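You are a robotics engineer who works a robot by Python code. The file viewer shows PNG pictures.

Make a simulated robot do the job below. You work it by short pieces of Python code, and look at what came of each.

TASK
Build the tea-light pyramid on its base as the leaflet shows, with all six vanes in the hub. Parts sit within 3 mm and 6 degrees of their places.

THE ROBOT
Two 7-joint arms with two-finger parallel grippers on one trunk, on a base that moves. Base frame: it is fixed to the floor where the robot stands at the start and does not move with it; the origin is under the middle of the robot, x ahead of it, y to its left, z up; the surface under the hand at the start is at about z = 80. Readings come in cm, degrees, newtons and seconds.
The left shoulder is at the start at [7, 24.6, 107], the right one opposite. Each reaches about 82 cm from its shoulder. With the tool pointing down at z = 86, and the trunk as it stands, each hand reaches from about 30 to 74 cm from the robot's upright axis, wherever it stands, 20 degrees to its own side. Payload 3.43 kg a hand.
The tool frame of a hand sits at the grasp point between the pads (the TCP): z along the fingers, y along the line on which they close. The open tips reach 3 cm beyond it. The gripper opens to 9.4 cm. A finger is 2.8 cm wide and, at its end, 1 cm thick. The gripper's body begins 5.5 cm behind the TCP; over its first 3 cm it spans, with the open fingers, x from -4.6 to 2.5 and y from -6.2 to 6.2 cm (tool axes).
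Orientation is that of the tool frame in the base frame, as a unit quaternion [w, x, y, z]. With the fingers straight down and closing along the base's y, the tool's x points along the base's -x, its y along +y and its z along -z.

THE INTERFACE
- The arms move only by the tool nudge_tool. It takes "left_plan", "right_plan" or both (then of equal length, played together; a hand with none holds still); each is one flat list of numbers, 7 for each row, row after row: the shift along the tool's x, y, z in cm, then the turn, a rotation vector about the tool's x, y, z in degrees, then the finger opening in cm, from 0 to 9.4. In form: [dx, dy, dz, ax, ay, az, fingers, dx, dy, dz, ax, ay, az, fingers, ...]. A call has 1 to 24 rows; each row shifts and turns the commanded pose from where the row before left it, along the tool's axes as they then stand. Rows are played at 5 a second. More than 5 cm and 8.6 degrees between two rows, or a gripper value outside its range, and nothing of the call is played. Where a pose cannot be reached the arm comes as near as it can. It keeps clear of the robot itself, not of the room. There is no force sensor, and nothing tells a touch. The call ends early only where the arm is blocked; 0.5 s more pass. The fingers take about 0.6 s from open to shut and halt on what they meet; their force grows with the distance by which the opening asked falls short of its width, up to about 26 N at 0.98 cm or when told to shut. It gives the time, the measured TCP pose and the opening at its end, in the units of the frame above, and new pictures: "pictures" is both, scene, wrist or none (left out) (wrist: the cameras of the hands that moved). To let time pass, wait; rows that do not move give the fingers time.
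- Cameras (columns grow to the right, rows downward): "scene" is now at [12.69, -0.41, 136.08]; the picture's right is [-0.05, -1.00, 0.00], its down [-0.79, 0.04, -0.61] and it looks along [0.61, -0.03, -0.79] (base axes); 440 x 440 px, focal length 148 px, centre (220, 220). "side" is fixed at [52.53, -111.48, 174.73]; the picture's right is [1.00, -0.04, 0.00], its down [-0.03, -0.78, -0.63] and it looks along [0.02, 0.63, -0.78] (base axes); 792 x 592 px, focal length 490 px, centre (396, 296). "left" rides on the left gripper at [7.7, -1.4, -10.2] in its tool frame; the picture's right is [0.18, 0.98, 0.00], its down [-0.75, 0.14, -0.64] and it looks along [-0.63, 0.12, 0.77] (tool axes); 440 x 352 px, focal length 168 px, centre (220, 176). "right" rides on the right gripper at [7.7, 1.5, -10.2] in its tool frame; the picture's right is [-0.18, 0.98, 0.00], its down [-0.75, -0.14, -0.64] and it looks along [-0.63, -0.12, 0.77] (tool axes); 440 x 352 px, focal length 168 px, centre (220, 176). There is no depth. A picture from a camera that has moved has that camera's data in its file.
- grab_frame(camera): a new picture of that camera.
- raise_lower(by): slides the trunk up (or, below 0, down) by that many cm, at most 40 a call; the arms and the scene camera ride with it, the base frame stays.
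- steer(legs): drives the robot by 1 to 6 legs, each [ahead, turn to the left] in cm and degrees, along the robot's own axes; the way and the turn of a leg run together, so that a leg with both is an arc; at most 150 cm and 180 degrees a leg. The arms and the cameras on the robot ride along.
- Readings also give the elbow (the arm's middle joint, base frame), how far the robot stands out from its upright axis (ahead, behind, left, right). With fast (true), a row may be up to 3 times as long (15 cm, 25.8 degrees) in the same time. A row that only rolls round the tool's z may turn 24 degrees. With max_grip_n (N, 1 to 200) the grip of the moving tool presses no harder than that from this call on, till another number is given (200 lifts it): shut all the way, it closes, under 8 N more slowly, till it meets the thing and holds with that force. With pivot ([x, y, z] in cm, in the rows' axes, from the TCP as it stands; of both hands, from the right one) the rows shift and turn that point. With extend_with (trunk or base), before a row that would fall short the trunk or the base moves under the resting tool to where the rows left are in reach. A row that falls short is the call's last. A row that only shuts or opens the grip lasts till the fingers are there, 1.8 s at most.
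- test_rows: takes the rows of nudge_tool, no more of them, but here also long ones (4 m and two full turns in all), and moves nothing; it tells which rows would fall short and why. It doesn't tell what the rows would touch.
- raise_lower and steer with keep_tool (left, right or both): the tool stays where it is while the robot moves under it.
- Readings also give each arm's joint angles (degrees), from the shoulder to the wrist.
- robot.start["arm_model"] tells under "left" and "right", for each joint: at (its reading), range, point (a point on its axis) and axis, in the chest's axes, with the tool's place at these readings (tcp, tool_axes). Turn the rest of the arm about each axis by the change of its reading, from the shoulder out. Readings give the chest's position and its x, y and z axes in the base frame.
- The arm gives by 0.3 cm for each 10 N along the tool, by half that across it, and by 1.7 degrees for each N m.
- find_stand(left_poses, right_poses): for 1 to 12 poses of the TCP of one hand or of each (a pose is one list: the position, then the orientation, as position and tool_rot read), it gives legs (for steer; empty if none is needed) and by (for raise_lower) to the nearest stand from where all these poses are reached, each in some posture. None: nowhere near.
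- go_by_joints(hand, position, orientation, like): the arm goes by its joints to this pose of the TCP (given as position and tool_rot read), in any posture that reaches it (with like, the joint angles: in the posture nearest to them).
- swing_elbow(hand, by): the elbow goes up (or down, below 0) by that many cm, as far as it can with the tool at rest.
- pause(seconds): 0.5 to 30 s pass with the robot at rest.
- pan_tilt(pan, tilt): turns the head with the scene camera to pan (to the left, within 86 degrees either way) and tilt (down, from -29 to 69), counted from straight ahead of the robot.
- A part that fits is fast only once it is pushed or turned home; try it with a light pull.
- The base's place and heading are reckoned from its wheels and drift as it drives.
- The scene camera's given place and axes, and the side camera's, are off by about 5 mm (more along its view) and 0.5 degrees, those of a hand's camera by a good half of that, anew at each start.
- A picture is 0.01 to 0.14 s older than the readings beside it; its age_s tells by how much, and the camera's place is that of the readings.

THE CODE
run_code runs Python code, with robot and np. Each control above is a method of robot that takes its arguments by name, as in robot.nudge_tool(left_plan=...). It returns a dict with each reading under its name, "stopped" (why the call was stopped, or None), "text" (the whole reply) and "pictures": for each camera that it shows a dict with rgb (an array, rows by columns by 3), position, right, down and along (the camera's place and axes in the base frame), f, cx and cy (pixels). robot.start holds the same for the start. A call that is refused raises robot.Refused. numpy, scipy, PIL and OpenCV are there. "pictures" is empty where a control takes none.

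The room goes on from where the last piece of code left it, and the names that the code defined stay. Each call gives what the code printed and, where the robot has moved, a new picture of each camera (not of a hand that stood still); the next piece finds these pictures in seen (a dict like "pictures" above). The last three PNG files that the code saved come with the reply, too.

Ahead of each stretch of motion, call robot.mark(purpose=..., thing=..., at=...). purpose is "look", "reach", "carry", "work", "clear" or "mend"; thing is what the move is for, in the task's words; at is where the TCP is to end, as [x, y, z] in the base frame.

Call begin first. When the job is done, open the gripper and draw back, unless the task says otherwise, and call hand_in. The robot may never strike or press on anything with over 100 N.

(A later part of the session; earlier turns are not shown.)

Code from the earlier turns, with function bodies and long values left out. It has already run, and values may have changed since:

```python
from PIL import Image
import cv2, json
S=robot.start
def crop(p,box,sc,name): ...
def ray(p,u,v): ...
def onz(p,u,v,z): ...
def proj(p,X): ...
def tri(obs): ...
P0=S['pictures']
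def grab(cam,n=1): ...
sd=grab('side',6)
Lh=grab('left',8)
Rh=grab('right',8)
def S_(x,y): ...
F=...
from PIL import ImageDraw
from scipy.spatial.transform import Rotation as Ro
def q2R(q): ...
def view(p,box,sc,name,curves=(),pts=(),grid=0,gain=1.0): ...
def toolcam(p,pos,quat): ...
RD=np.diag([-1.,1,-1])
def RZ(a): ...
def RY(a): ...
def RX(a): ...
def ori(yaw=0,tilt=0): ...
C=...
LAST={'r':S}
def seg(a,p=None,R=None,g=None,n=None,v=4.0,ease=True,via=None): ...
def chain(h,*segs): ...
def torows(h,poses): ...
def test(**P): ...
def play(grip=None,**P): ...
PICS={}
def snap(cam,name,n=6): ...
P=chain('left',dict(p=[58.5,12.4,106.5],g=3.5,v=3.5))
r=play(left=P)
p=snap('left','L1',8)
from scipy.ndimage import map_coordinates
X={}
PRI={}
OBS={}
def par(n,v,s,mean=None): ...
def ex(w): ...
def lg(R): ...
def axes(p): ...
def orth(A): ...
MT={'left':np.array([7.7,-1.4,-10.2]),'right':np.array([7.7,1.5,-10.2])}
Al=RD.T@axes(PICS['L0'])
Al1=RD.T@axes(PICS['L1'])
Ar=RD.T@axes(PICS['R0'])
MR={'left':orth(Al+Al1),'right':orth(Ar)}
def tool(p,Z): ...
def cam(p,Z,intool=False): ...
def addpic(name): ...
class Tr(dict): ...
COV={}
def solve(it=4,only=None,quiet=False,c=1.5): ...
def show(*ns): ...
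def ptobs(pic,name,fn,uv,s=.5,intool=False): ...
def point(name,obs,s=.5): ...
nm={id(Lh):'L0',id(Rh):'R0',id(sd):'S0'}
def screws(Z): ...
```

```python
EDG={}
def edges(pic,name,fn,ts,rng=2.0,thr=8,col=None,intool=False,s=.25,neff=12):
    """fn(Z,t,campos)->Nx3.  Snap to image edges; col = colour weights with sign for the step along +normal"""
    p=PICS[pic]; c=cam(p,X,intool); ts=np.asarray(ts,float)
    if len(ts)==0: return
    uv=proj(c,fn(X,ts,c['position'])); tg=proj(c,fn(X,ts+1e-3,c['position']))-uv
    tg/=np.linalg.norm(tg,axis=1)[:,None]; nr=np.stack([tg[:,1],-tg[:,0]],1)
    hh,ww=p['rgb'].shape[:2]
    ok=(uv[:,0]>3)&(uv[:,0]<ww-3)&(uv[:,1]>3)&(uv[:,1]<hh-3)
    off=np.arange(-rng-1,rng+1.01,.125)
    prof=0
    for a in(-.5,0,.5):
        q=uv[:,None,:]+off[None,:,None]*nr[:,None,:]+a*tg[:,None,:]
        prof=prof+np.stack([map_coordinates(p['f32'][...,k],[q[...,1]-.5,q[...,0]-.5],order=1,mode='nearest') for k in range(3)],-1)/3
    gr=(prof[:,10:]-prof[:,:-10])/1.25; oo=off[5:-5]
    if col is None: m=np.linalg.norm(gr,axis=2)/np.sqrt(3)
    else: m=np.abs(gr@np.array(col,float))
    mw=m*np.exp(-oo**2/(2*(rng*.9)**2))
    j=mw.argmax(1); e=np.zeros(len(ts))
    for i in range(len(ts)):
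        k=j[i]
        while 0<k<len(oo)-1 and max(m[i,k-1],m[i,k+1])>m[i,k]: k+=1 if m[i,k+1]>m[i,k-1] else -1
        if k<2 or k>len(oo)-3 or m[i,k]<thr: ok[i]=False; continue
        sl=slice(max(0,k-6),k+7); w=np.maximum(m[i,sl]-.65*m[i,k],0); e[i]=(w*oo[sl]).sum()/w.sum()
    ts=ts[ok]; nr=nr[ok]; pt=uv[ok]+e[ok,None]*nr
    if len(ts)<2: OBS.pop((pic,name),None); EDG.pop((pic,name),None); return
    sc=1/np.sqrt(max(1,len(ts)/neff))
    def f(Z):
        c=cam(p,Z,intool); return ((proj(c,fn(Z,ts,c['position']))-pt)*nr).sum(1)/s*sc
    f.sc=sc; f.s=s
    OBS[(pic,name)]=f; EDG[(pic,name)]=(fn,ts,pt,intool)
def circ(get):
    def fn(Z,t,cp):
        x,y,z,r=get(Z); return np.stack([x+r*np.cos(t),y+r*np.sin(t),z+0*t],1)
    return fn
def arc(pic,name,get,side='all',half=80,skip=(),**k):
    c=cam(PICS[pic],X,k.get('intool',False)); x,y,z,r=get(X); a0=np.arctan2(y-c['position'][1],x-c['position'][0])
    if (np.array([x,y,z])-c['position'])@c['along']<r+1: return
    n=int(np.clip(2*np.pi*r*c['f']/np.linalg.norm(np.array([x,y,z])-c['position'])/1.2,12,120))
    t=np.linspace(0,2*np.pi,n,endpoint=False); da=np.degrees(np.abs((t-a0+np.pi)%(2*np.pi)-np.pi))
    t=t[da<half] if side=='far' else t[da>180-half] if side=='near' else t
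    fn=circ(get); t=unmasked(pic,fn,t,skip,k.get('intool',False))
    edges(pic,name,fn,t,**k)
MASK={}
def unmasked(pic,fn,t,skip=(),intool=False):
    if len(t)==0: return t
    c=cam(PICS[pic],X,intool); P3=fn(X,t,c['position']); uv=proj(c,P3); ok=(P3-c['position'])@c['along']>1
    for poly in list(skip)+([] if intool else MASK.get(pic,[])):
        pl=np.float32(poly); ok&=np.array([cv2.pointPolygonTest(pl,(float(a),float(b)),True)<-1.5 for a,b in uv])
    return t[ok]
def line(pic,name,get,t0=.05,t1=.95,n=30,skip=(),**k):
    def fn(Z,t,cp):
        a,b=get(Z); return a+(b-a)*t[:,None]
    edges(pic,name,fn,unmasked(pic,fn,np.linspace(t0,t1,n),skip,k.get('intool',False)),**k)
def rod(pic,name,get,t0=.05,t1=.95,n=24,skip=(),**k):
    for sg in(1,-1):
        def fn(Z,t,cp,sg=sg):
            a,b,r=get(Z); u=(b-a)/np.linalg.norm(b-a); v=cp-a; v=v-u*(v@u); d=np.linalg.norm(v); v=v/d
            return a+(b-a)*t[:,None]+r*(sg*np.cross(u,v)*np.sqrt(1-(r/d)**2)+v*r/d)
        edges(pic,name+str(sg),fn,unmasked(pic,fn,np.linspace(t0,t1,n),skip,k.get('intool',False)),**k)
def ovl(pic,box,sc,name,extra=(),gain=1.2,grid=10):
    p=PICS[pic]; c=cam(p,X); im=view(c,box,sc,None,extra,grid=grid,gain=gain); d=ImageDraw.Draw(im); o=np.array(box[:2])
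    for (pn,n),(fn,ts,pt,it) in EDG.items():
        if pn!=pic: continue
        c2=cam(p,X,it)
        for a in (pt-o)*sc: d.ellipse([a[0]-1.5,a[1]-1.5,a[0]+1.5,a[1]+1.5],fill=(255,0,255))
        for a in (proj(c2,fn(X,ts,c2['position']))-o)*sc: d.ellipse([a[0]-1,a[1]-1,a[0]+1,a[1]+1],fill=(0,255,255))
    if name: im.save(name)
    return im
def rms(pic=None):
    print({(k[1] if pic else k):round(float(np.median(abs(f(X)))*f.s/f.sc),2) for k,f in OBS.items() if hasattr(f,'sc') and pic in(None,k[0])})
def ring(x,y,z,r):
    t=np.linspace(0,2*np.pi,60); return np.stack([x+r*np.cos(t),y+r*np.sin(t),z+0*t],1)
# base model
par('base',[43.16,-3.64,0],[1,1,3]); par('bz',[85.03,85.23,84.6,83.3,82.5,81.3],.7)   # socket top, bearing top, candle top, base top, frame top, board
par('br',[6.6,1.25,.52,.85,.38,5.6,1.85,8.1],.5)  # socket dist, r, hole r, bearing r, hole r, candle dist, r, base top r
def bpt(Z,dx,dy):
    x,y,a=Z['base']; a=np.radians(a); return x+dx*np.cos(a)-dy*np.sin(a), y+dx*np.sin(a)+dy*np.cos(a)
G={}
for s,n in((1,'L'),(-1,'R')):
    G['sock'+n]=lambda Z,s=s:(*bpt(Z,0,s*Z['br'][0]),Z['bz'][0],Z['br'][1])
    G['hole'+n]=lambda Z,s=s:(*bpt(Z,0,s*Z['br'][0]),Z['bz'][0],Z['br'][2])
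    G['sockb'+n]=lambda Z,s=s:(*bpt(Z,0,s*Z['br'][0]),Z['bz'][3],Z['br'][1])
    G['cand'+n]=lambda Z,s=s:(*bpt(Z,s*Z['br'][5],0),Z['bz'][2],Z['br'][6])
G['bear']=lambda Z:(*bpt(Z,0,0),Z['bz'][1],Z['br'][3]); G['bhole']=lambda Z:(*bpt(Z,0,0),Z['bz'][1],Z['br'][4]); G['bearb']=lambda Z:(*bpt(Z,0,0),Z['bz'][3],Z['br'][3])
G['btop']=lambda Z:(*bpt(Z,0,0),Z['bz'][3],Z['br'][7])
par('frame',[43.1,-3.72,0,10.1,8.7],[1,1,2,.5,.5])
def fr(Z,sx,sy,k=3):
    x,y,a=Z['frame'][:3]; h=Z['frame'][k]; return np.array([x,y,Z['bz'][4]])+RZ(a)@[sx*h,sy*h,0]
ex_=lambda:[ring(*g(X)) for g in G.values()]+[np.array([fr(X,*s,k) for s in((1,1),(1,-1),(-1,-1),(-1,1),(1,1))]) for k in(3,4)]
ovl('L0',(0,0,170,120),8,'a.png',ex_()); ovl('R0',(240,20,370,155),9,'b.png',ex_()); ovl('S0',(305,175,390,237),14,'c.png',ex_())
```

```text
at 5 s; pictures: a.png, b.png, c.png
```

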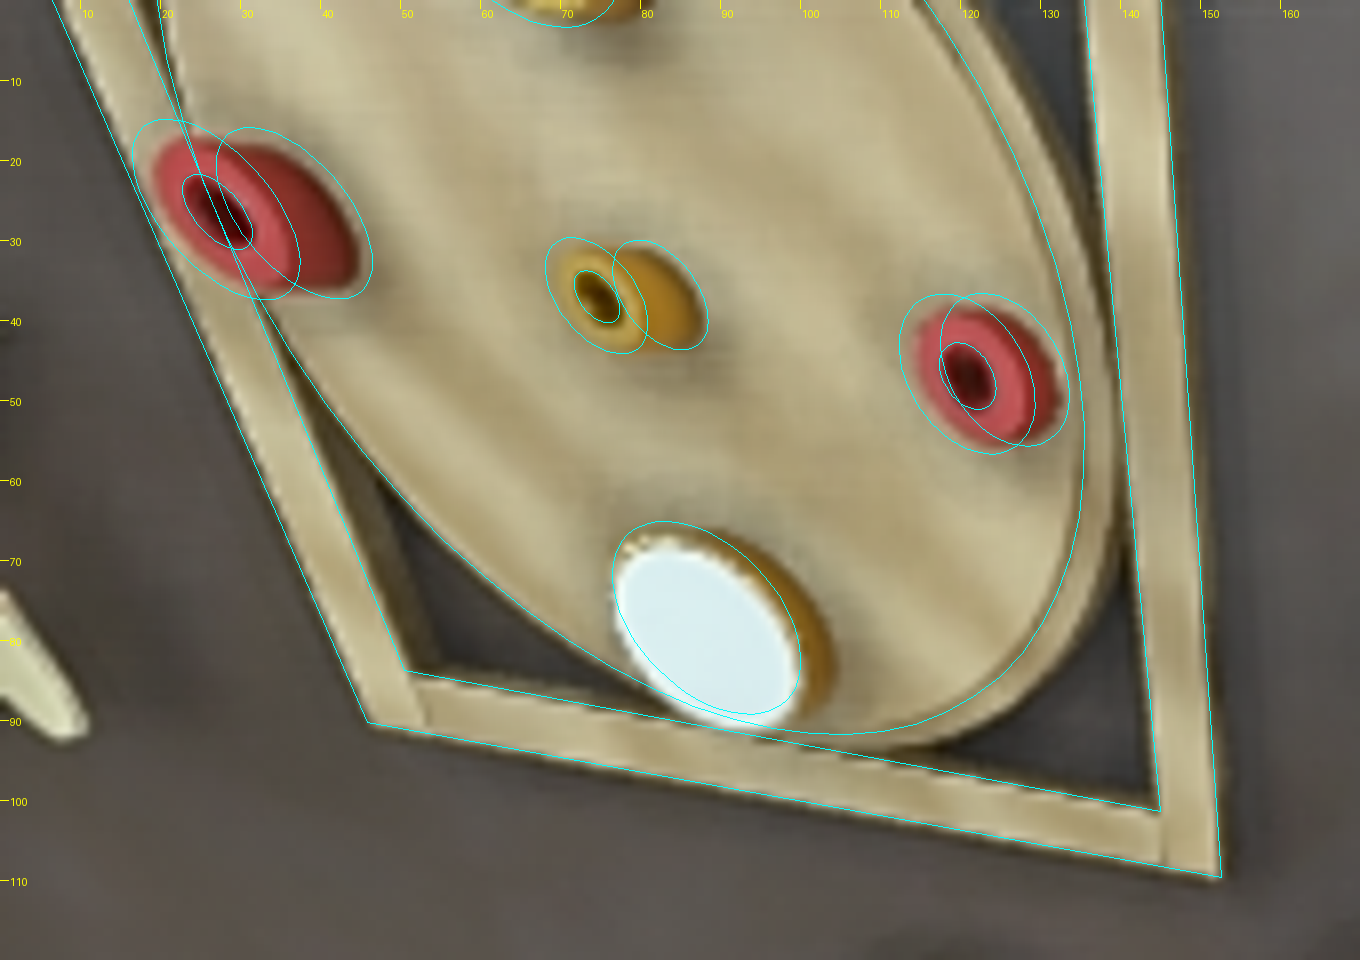

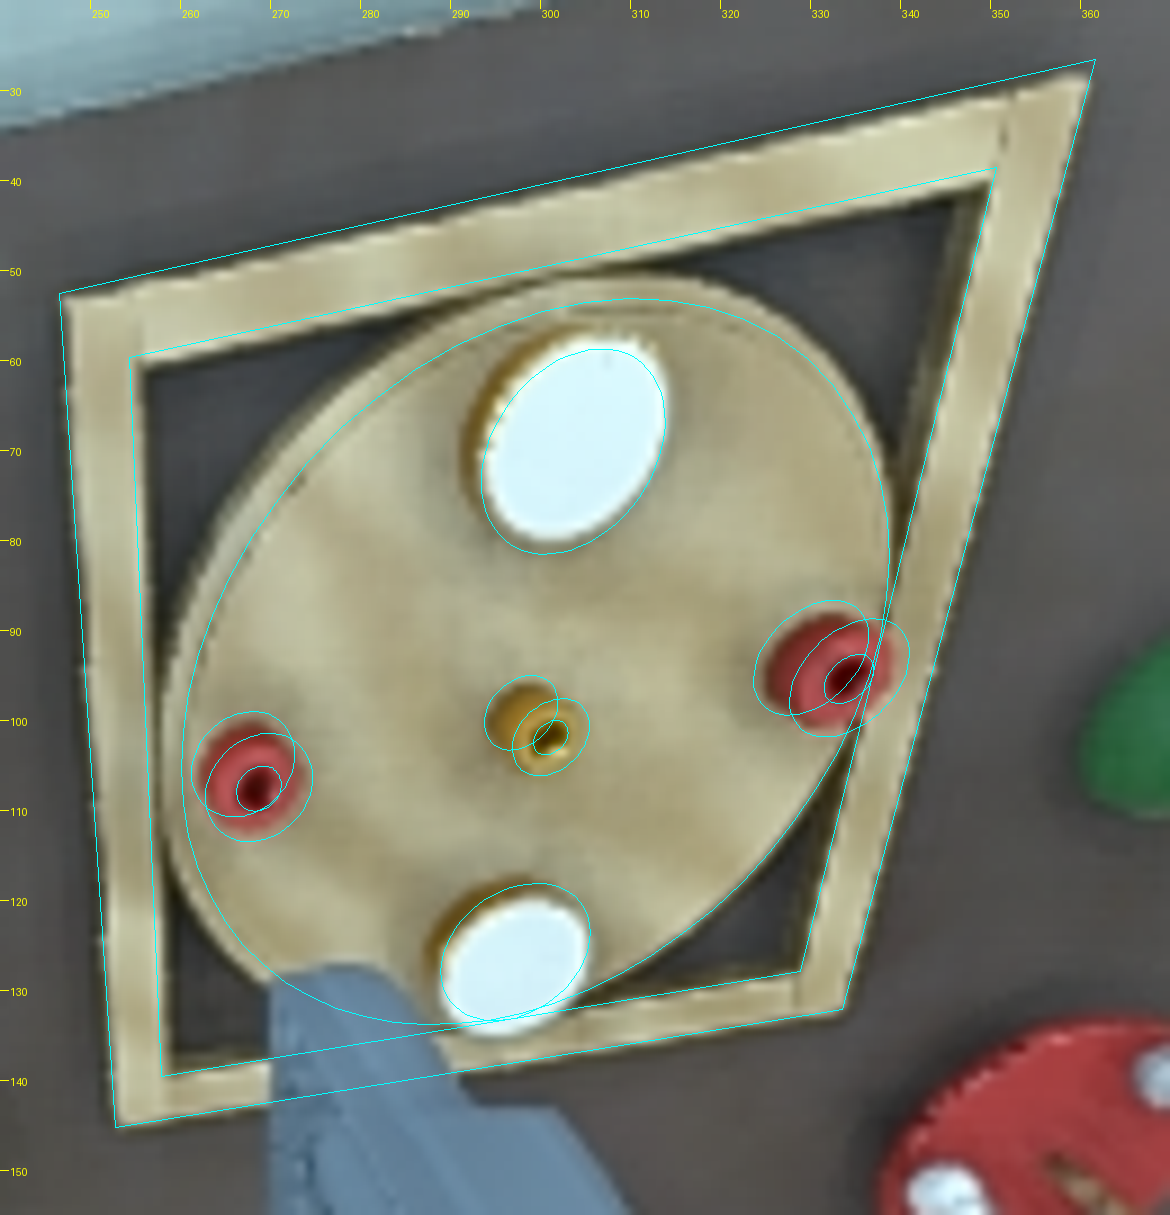

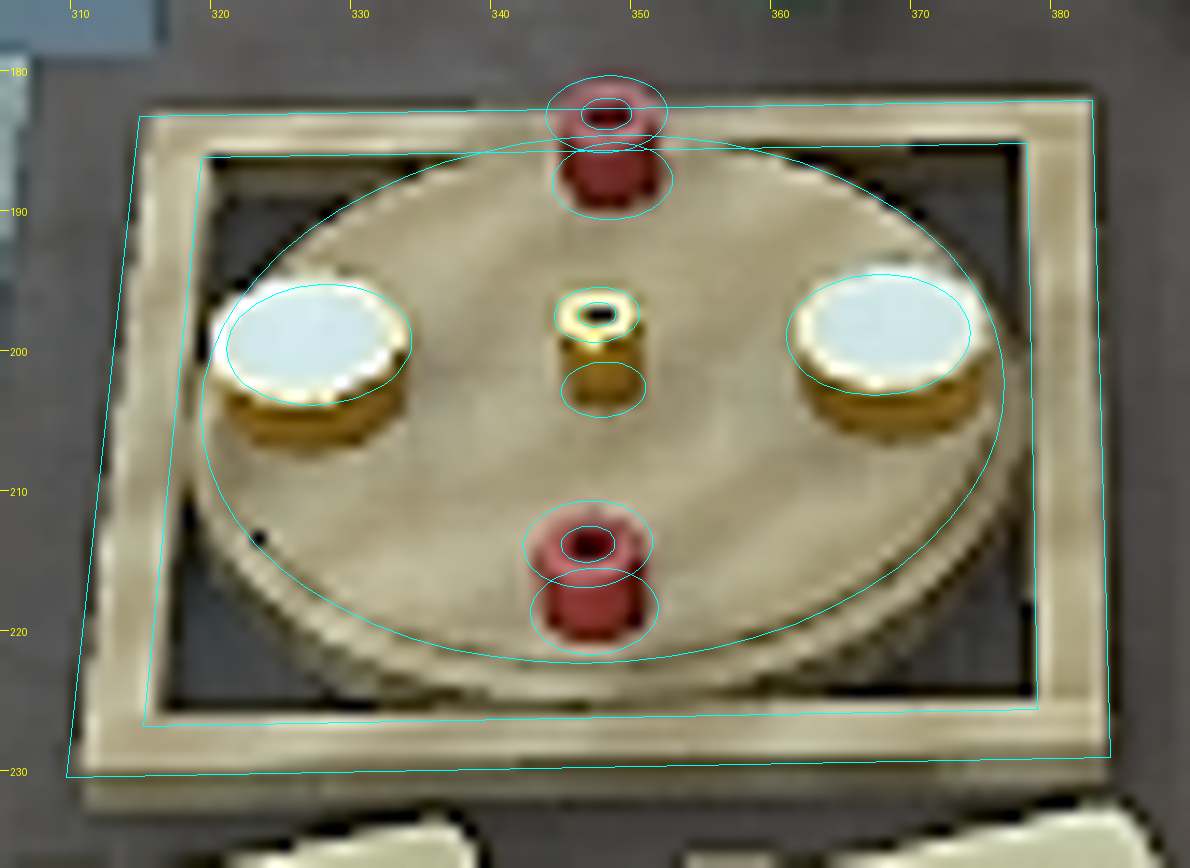

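```python
X['br'][:]=[6.6,1.05,.5,.76,.36,5.88,1.85,8.0]; X['frame'][:]=[43.2,-3.68,0,10.05,8.55]
par('board',[64.1,31.4,31.5,-38.5,0],[1,1,2,2,2])
def bd(Z,i,j):
    x1,y1,x0,y0,a=Z['board']; v=np.array([(x0,x1)[i]-48,(y0,y1)[j]+3.6,0]); return RZ(a)@v+[48,-3.6,Z['bz'][5]]
print(onz(cam(PICS['R0'],X),178.3,184.6,81.36),onz(cam(PICS['R0'],X),121.5,62.5,81.36))
X['board'][2:4]=onz(cam(PICS['R0'],X),121.5,62.5,81.36)[:2]
BODY={'left':[(0,352),(0,262),(70,245),(84,206),(104,200),(335,224),(360,260),(440,352)],'right':[(0,352),(70,262),(96,221),(322,194),(354,200),(370,250),(440,352)]}
MASK['L0']=[BODY['left'],[(76,205),(88,188),(140,140),(148,126),(166,126),(166,160),(146,208)],[(264,170),(274,146),(290,149),(348,235),(280,225)]]
MASK['R0']=[BODY['right'],[(269,125),(284,125),(293,141),(303,141),(353,200),(284,203),(269,160)],[(84,235),(148,146),(160,146),(173,170),(156,218)]]
MASK['L1']=[BODY['left'],[(153,205),(186,133),(202,133),(196,212)],[(234,215),(234,165),(243,141),(255,143),(290,222)]]
RED=[1,-.5,-.5]; BLUE=[0,0,1]
def basefeat(pic,rng=1.6,parts='sockL sockR bear candL candR frame board'):
    parts=parts.split(); p=PICS[pic]; cp=cam(p,X)['position']; hand=p['cam'] in MT
    for n in 'LR':
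        if 'sock'+n in parts:
            arc(pic,'sock'+n,G['sock'+n],'far',85,rng=rng,col=[0,1,0],thr=10)
            arc(pic,'sockb'+n,G['sockb'+n],'near',80,rng=rng,col=[0,1,0],thr=10,s=.35)
            if hand: arc(pic,'hole'+n,G['hole'+n],rng=min(rng,1.3),col=[1,0,0],thr=10)
        if 'cand'+n in parts: arc(pic,'cand'+n,G['cand'+n],rng=rng,col=BLUE,thr=20,s=.35)
    if 'bear' in parts:
        arc(pic,'bear',G['bear'],'far',85,rng=rng,col=BLUE,thr=8,s=.35)
        if hand: arc(pic,'bhole',G['bhole'],rng=min(rng,1.2),thr=10)
    if 'frame' in parts:
        cs=[(1,1),(1,-1),(-1,-1),(-1,1),(1,1)]
        for i in range(4):
            line(pic,'fr%d'%i,lambda Z,i=i:(fr(Z,*cs[i]),fr(Z,*cs[i+1])),rng=rng,thr=18,n=40,s=.35)
    if 'board' in parts:
        cs2=[(1,1),(1,0),(0,0),(0,1),(1,1)]
        for i in range(4):
            a,b=bd(X,*cs2[i]),bd(X,*cs2[i+1]); m=(a+b)/2; out=m-[48,-3.6,m[2]]
            if (cp-m)@out<0: line(pic,'bd%d'%i,lambda Z,i=i:(bd(Z,*cs2[i]),bd(Z,*cs2[i+1])),t0=.02,t1=.98,rng=rng,thr=18,n=70,s=.35)
# spindle in its holder
par('sp0',[58.06,12.31,84.7,58.11,12.41,101.8],1); par('spr',[.26,3.75],[.1,.5])
def spfeat(pic,n,rng=1.6,t0=.12,t1=.95,plat=True,**k):
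    if plat: arc(pic,n+'plat',lambda Z:(*Z[n][:3],Z['spr'][1]),'all' if PICS[pic]['cam']=='left' else 'far',rng=rng,col=RED,thr=12,**k)
    rod(pic,n+'rod',lambda Z:(Z[n][:3],Z[n][3:],Z['spr'][0]),t0,t1,rng=min(rng,1.2),thr=8,s=.35,**k)
OBS[('sp0','top')]=lambda Z:(Z['sp0'][3:]-Z['p_sptop'])/.03
par('hub0',[60.26,-1.0,83.2,2.8],1)
for rng in(2.5,1.6,1.3):
    for pic in('L0','R0','L1','S0'):
        basefeat(pic,rng); spfeat(pic,'sp0',rng)
    solve(3)
show('m_left','m_right','m_side','o_left','o_right','base','bz','br','frame','board','sp0','spr','d_L0','d_L1','d_R0'); rms()
ovl('L1',(40,0,310,160),5.5,'a.png',[ring(*X['hub0'])]); ovl('L0',(0,0,260,200),5.5,'b.png',[ring(*X['hub0'])]); ovl('R0',(240,20,440,210),7,'c.png')
```

```text
[ 64.09 -38.62  81.36] [ 30.13 -38.48  81.36]
m_left [0.19 0.01 0.08 0.08 0.11 0.12] +- [0.14 0.04 0.16 0.08 0.13 0.11]
m_right [ 0.09  0.29 -0.06 -0.03  0.04 -0.06] +- [0.14 0.05 0.16 0.09 0.14 0.12]
m_side [ 0.05 -0.04 -0.85 -0.23  0.07 -0.13] +- [0.3  0.24 0.4  0.09 0.11 0.11]
o_left [-0.03 -0.04  0.01  0.06  0.03  0.  ] +- [0.06 0.06 0.06 0.09 0.09 0.09]
o_right [-0.02  0.05 -0.01  0.05 -0.04  0.04] +- [0.07 0.07 0.07 0.1  0.11 0.11]
base [43.06 -3.67 -0.01] +- [0.16 0.05 0.1 ]
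bz [84.92 85.17 84.77 83.32 82.55 81.24] +- [0.17 0.17 0.17 0.17 0.17 0.19]
br [6.61 1.03 0.44 0.4  0.39 5.9  1.83 8.1 ] +- [0.02 0.01 0.01 0.02 0.01 0.02 0.01 0.5 ]
frame [43.07 -3.68  0.05 10.01  8.7 ] +- [0.16 0.05 0.12 0.03 0.5 ]
board [ 64.16  31.4   30.03 -38.68  -0.02] +- [0.19 0.11 0.16 0.13 0.1 ]
sp0 [ 58.1   12.38  83.98  58.04  12.39 101.78] +- [0.18 0.07 0.18 0.17 0.06 0.18]
spr [0.29 4.24] +- [0.01 0.02]
d_L0 [-0.01  0.01  0.02 -0.08 -0.02 -0.05] +- [0.04 0.04 0.04 0.07 0.08 0.07]
d_L1 [ 0.01 -0.02 -0.02  0.11  0.03  0.05] +- [0.04 0.04 0.04 0.07 0.08 0.07]
d_R0 [-0.    0.01 -0.    0.02 -0.02  0.02] +- [0.05 0.05 0.05 0.09 0.09 0.09]
{('L0', 'sockL'): 0.19, ('L0', 'sockbL'): 0.19, ('L0', 'holeL'): 0.23, ('L0', 'candL'): 0.17, ('L0', 'sockR'): 0.06, ('L0', 'sockbR'): 0.1, ('L0', 'holeR'): 0.24, ('L0', 'bear'): 0.16, ('L0', 'bhole'): 0.16, ('L0', 'fr0'): 0.11, ('L0', 'fr1'): 0.1, ('L0', 'fr3'): 0.13, ('L0', 'bd0'): 0.15, ('L0', 'bd3'): 0.08, ('L0', 'sp0plat'): 0.14, ('L0', 'sp0rod1'): 0.27, ('L0', 'sp0rod-1'): 0.06, ('R0', 'sockL'): 0.18, ('R0', 'sockbL'): 0.14, ('R0', 'holeL'): 0.2, ('R0', 'candL'): 0.14, ('R0', 'sockR'): 0.11, ('R0', 'sockbR'): 0.12, ('R0', 'holeR'): 0.15, ('R0', 'candR'): 0.17, ('R0', 'bear'): 0.15, ('R0', 'bhole'): 0.11, ('R0', 'fr0'): 0.08, ('R0', 'fr1'): 0.27, ('R0', 'fr2'): 0.13, ('R0', 'fr3'): 0.09, ('R0', 'bd0'): 0.11, ('R0', 'bd1'): 0.04, ('R0', 'bd3'): 0.03, ('R0', 'sp0plat'): 0.15, ('R0', 'sp0rod1'): 0.13, ('R0', 'sp0rod-1'): 0.14, ('L1', 'candL'): 0.1, ('L1', 'fr0'): 0.07, ('L1', 'fr1'): 0.13, ('L1', 'fr3'): 0.16, ('L1', 'bd0'): 0.12, ('L1', 'bd3'): 0.08, ('L1', 'sp0plat'): 0.15, ('L1', 'sp0rod1'): 0.07, ('L1', 'sp0rod-1'): 0.18, ('S0', 'sockL'): 1.08, ('S0', 'sockbL'): 0.05, ('S0', 'candL'): 0.17, ('S0', 'sockR'): 0.27, ('S0', 'sockbR'):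 0.07, ('S0', 'candR'): 0.31, ('S0', 'bear'): 0.12, ('S0', 'fr0'): 0.12, ('S0', 'fr1'): 0.2, ('S0', 'fr2'): 0.18, ('S0', 'fr3'): 0.12, ('S0', 'bd0'): 0.15, ('S0', 'bd2'): 0.15, ('S0', 'bd3'): 0.12, ('S0', 'sp0plat'): 0.14, ('S0', 'sp0rod1'): 0.26, ('S0', 'sp0rod-1'): 0.05}
at 5 s; pictures: a.png, b.png, c.png
```

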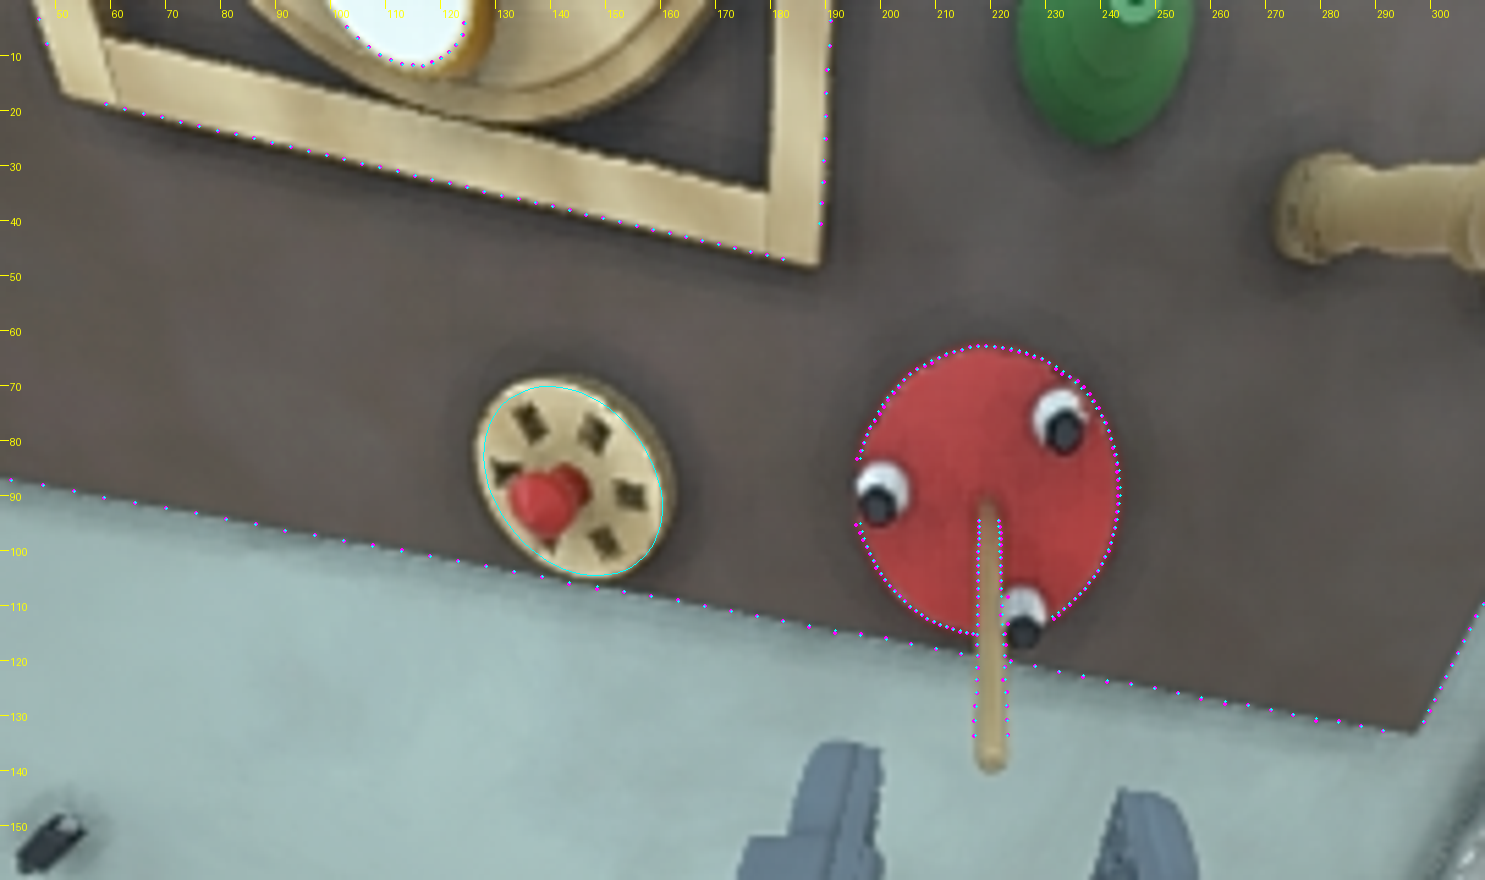

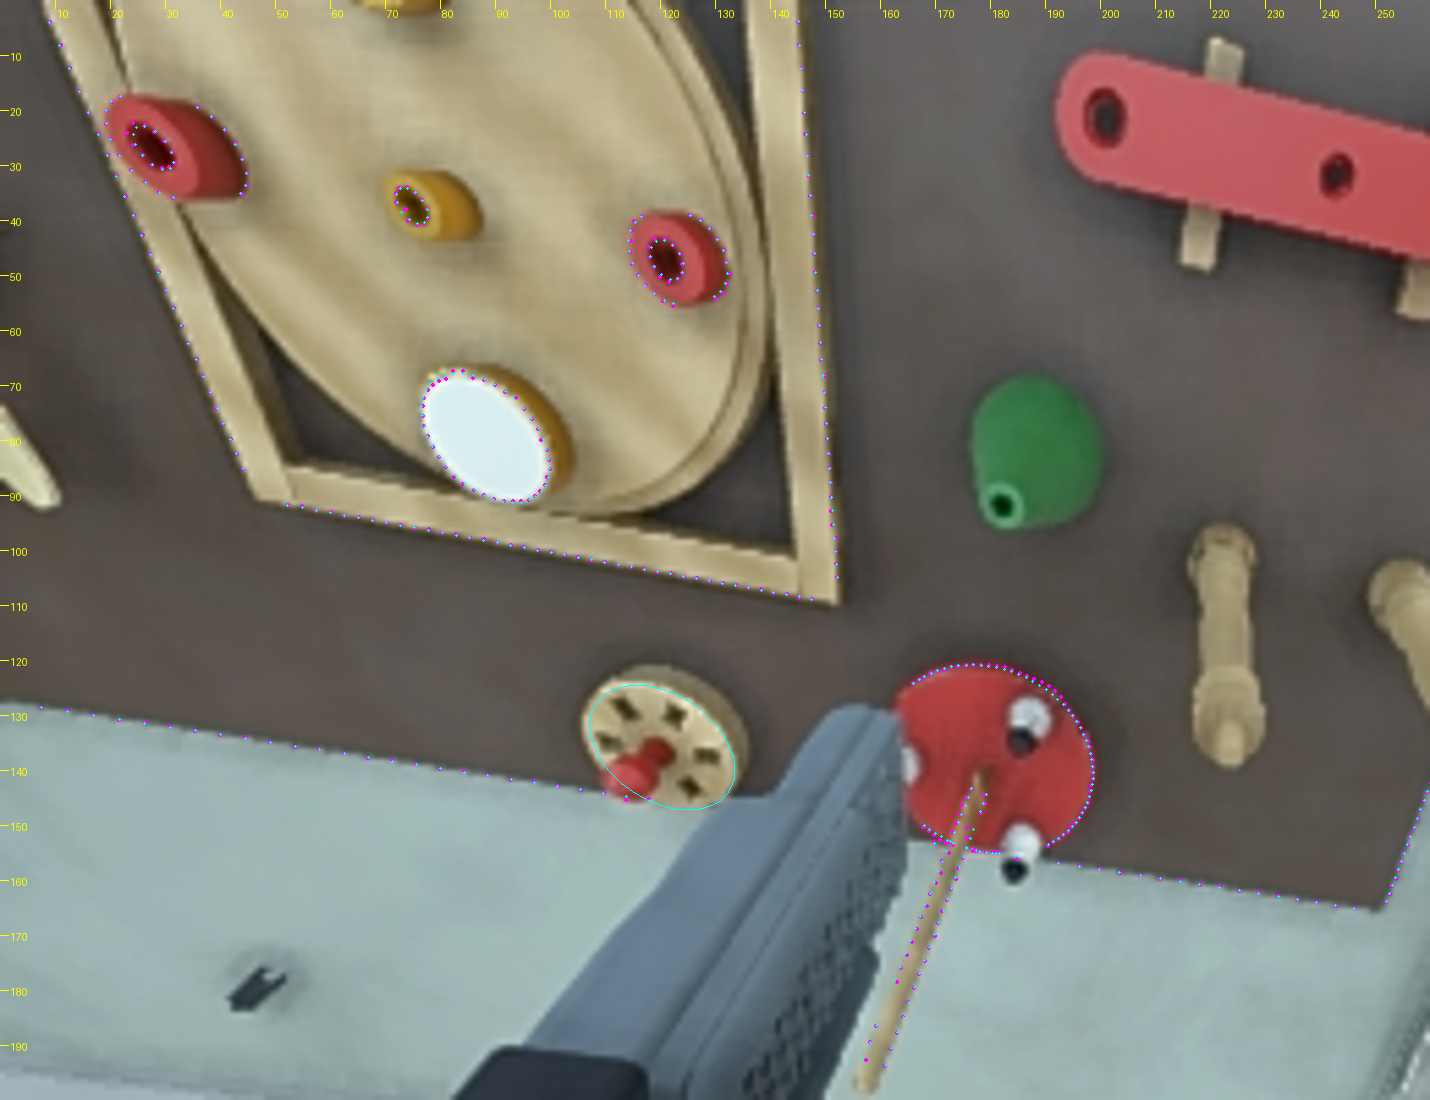

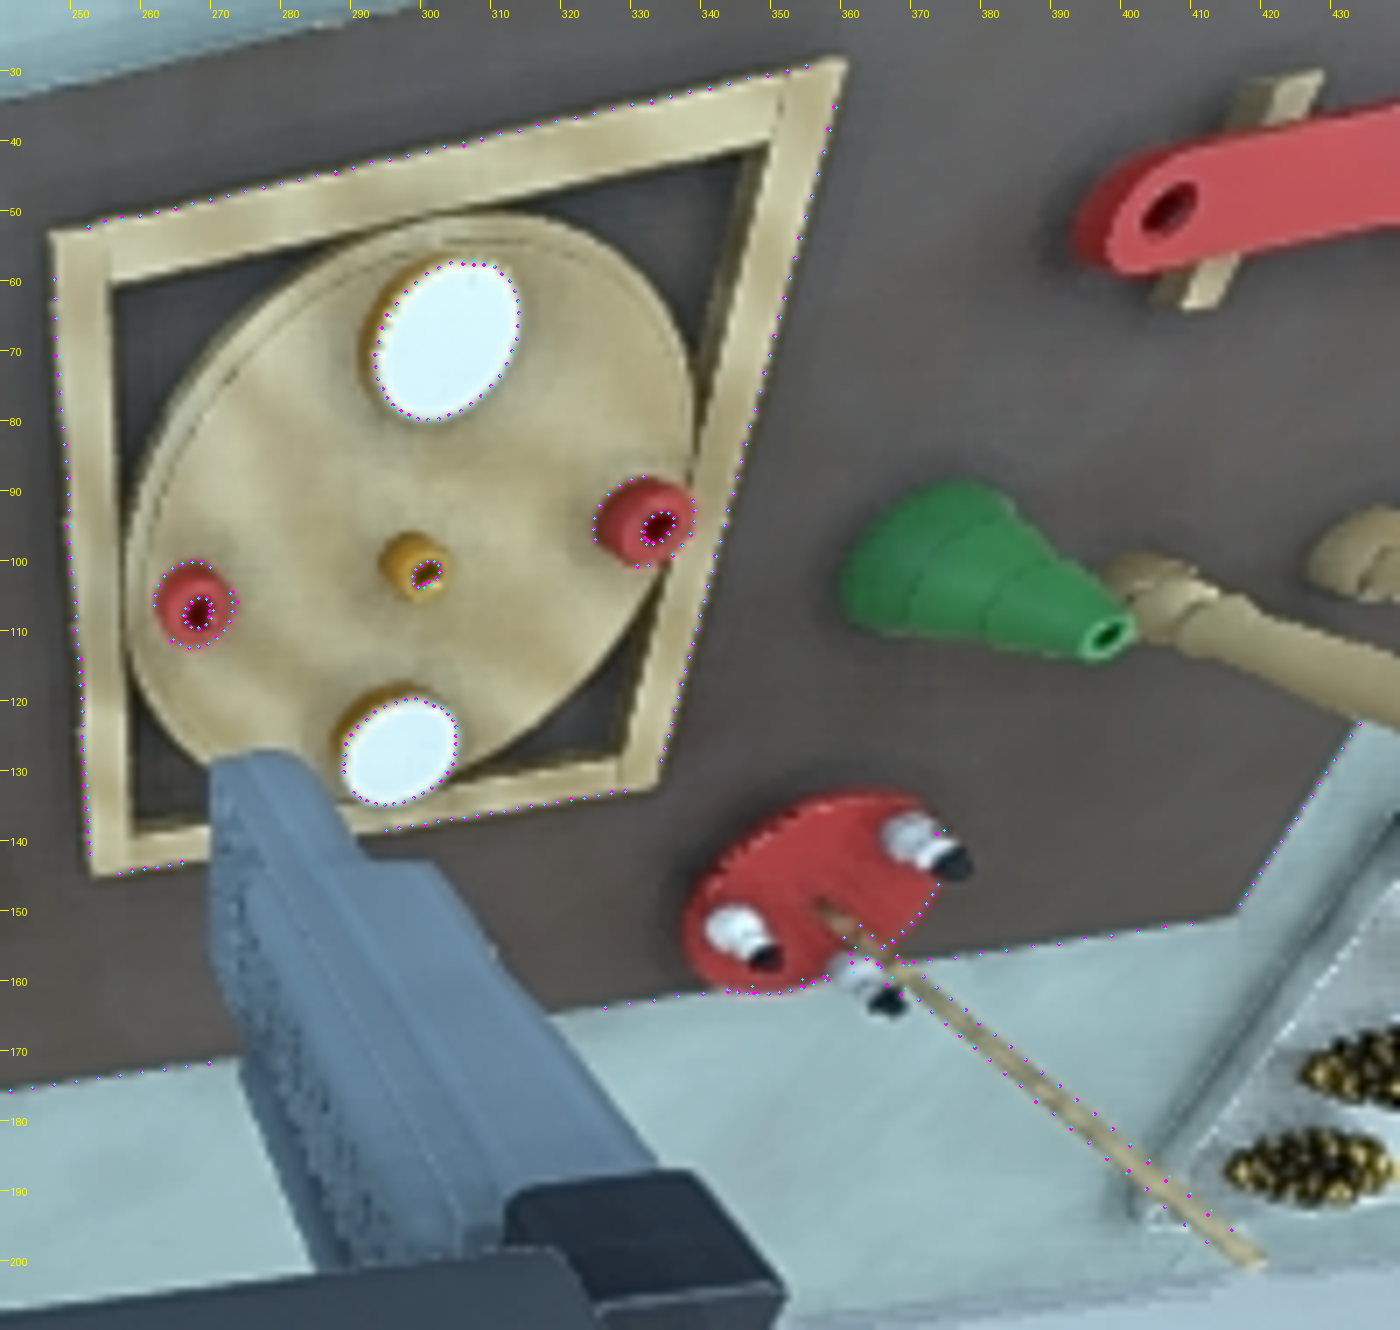

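```python
for k in [k for k in OBS if k[1]=='bear']: OBS.pop(k); EDG.pop(k,None)
X['br'][3]=.76; PRI['br'][0][3]=.76
def basefeat(pic,rng=1.6,parts='sockL sockR bear candL candR frame board'):
    parts=parts.split(); p=PICS[pic]; cp=cam(p,X)['position']; hand=p['cam'] in MT
    for n in 'LR':
        if 'sock'+n in parts:
            if hand: arc(pic,'sock'+n,G['sock'+n],'far',85,rng=rng,col=[0,1,0],thr=10)
            arc(pic,'sockb'+n,G['sockb'+n],'near',80,rng=rng,col=[0,1,0],thr=10,s=.35)
        if hand and 'sock'+n in parts and 'nohole'+n not in parts: arc(pic,'hole'+n,G['hole'+n],rng=min(rng,1.3),col=[1,0,0],thr=10)
        if 'cand'+n in parts: arc(pic,'cand'+n,G['cand'+n],rng=rng,col=BLUE,thr=20,s=.35)
    if 'bear' in parts and hand: arc(pic,'bhole',G['bhole'],rng=min(rng,1.2),thr=10)
    if 'frame' in parts:
        cs=[(1,1),(1,-1),(-1,-1),(-1,1),(1,1)]
        for i in range(4):
            line(pic,'fr%d'%i,lambda Z,i=i:(fr(Z,*cs[i]),fr(Z,*cs[i+1])),rng=rng,thr=18,n=40,s=.35)
    if 'board' in parts:
        cs2=[(1,1),(1,0),(0,0),(0,1),(1,1)]
        for i in range(4):
            a,b=bd(X,*cs2[i]),bd(X,*cs2[i+1]); m=(a+b)/2; out=m-[48,-3.6,m[2]]
            if (cp-m)@out<0: line(pic,'bd%d'%i,lambda Z,i=i:(bd(Z,*cs2[i]),bd(Z,*cs2[i+1])),t0=.02,t1=.98,rng=rng,thr=18,n=70,s=.35)
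for k in [('S0','sockL'),('S0','sockR')]: OBS.pop(k); EDG.pop(k,None)
robot.mark(purpose="reach",thing="spindle",at=[58.08,12.43,99.5])
P=chain('left',dict(p=[58.08,12.43,99.5],g=2.0,n=5,via=[[58.08,12.43,104]]),dict(g=0,n=1,ease=False))
r=play(left=P,grip=12)
p=snap('left','L2',8); snap('side','S2',6)
view(p,(100,0,340,230),5,'a.png',grid=20)
```

```text
left cmd [58.08 12.43 99.5 ] read-cmd [0.05 0.04 0.06] rot err [0.11 0.11 0.11] w 0.52 q [132.8, 12.0, 39.3, 72.6, -10.1, -89.6, 59.7] elbow [29.27, 28.69, 124.9] chest [0.08, 0.08, 107.04] t 7.6
at 8 s; pictures: scene, left, side, a.png
```

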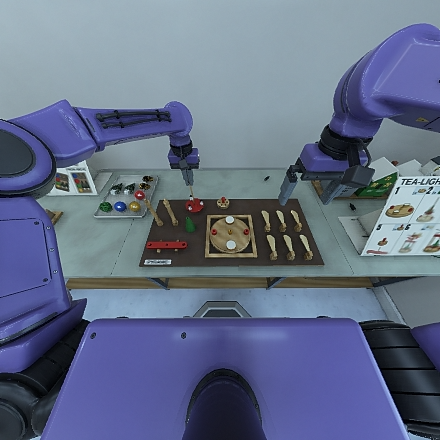

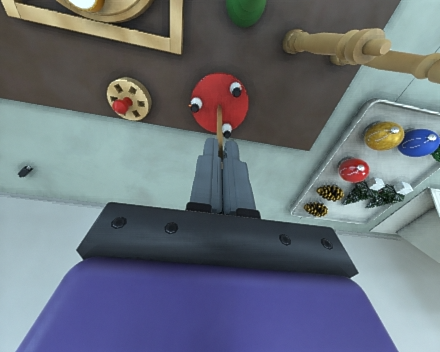

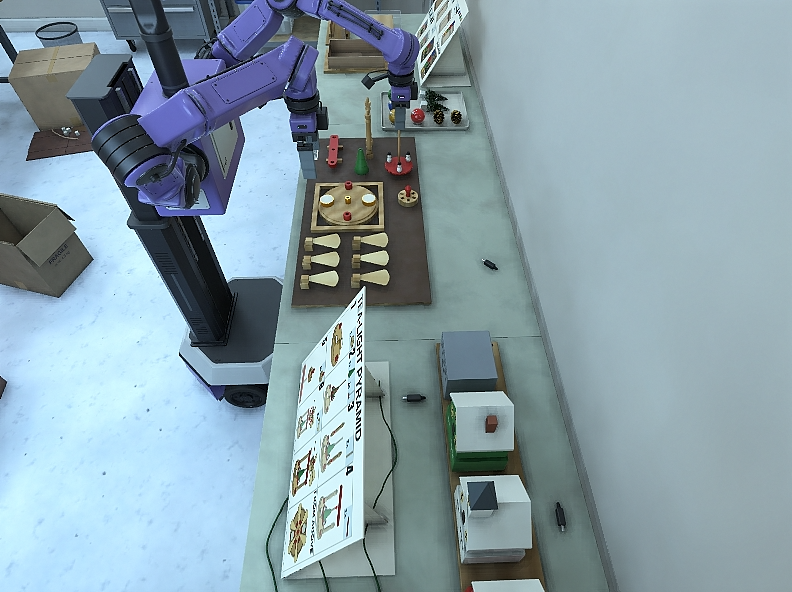

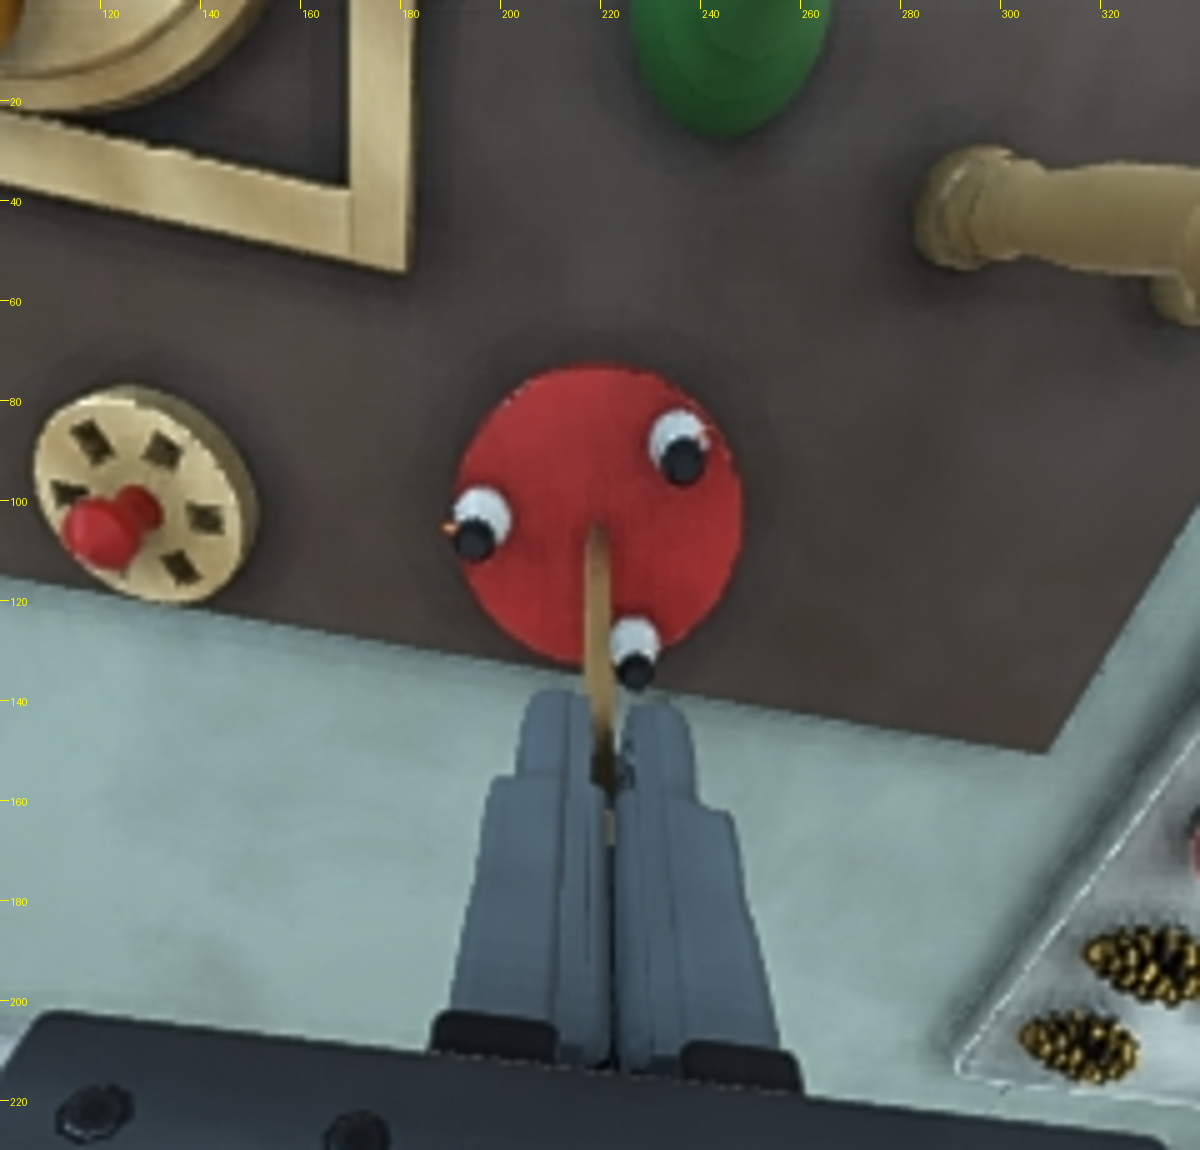

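```python
addpic('L2'); MASK['L2']=[BODY['left'],[(184,205),(205,137),(240,139),(262,218)]]
par('sp1',X['sp0'],[.5,.5,.5,.5,.5,.5])
OBS[('sp1','z')]=lambda Z:(Z['sp1'][[2,5]]-Z['sp0'][[2,5]])/.02
for rng in(2,1.3):
    basefeat('L2',rng); spfeat('L2','sp1',rng,t1=.6); solve(2)
show('m_left','base','bz','sp0','sp1','d_L2'); rms('L2')
tp,R=tool(PICS['L2'],X); print('platform in tool',R.T@(X['sp1'][:3]-tp),'top',R.T@(X['sp1'][3:]-tp))
b=X['base']; tgt=np.array([b[0]+.0,b[1]+.04,104.9])
robot.mark(purpose="carry",thing="spindle",at=[tgt[0],tgt[1],101.5])
p0=C['left']['p']
P=chain('left',dict(p=p0+[0,0,3.0],n=3,ease=False),dict(p=tgt,via=[p0+[0,0,8],p0+[0,0,8],tgt+[0,0,3]],v=3.2))
r=play(left=P)
p=snap('left','L3',8); snap('side','S3',8)
view(p,(100,0,340,200),6,'a.png',grid=20); view(PICS['S3'],(305,115,390,237),10,'b.png',grid=10)
```

```text
m_left [0.2  0.   0.05 0.08 0.15 0.11] +- [0.13 0.04 0.15 0.08 0.12 0.11]
base [43.01 -3.65 -0.01] +- [0.14 0.05 0.1 ]
bz [84.94 85.18 84.76 83.31 82.54 81.21] +- [0.15 0.15 0.15 0.15 0.15 0.17]
sp0 [ 58.06  12.41  83.96  58.02  12.41 101.78] +- [0.15 0.06 0.16 0.15 0.05 0.16]
sp1 [ 58.11  12.45  83.96  57.84  12.4  101.78] +- [0.15 0.06 0.16 0.41 0.09 0.16]
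d_L2 [ 0.06  0.    0.02 -0.01 -0.01  0.06] +- [0.04 0.03 0.04 0.07 0.07 0.07]
{'candL': 0.05, 'fr0': 0.07, 'fr3': 0.1, 'bd0': 0.12, 'bd3': 0.04, 'sp1plat': 0.14, 'sp1rod1': 0.16, 'sp1rod-1': 0.11}
platform in tool [ 0.04  0.02 15.58] top [ 0.31 -0.   -2.24]
left cmd [ 43.01  -3.61 104.9 ] read-cmd [-0.06 -0.14 -0.09] rot err [0.11 0.11 0.11] w 0.52 q [150.6, -0.4, 50.8, 88.8, 2.0, -86.6, 79.6] elbow [22.91, 22.12, 131.34] chest [0.04, -0.13, 106.89] t 10.7
at 11 s; pictures: scene, left, side, a.png, b.png
```

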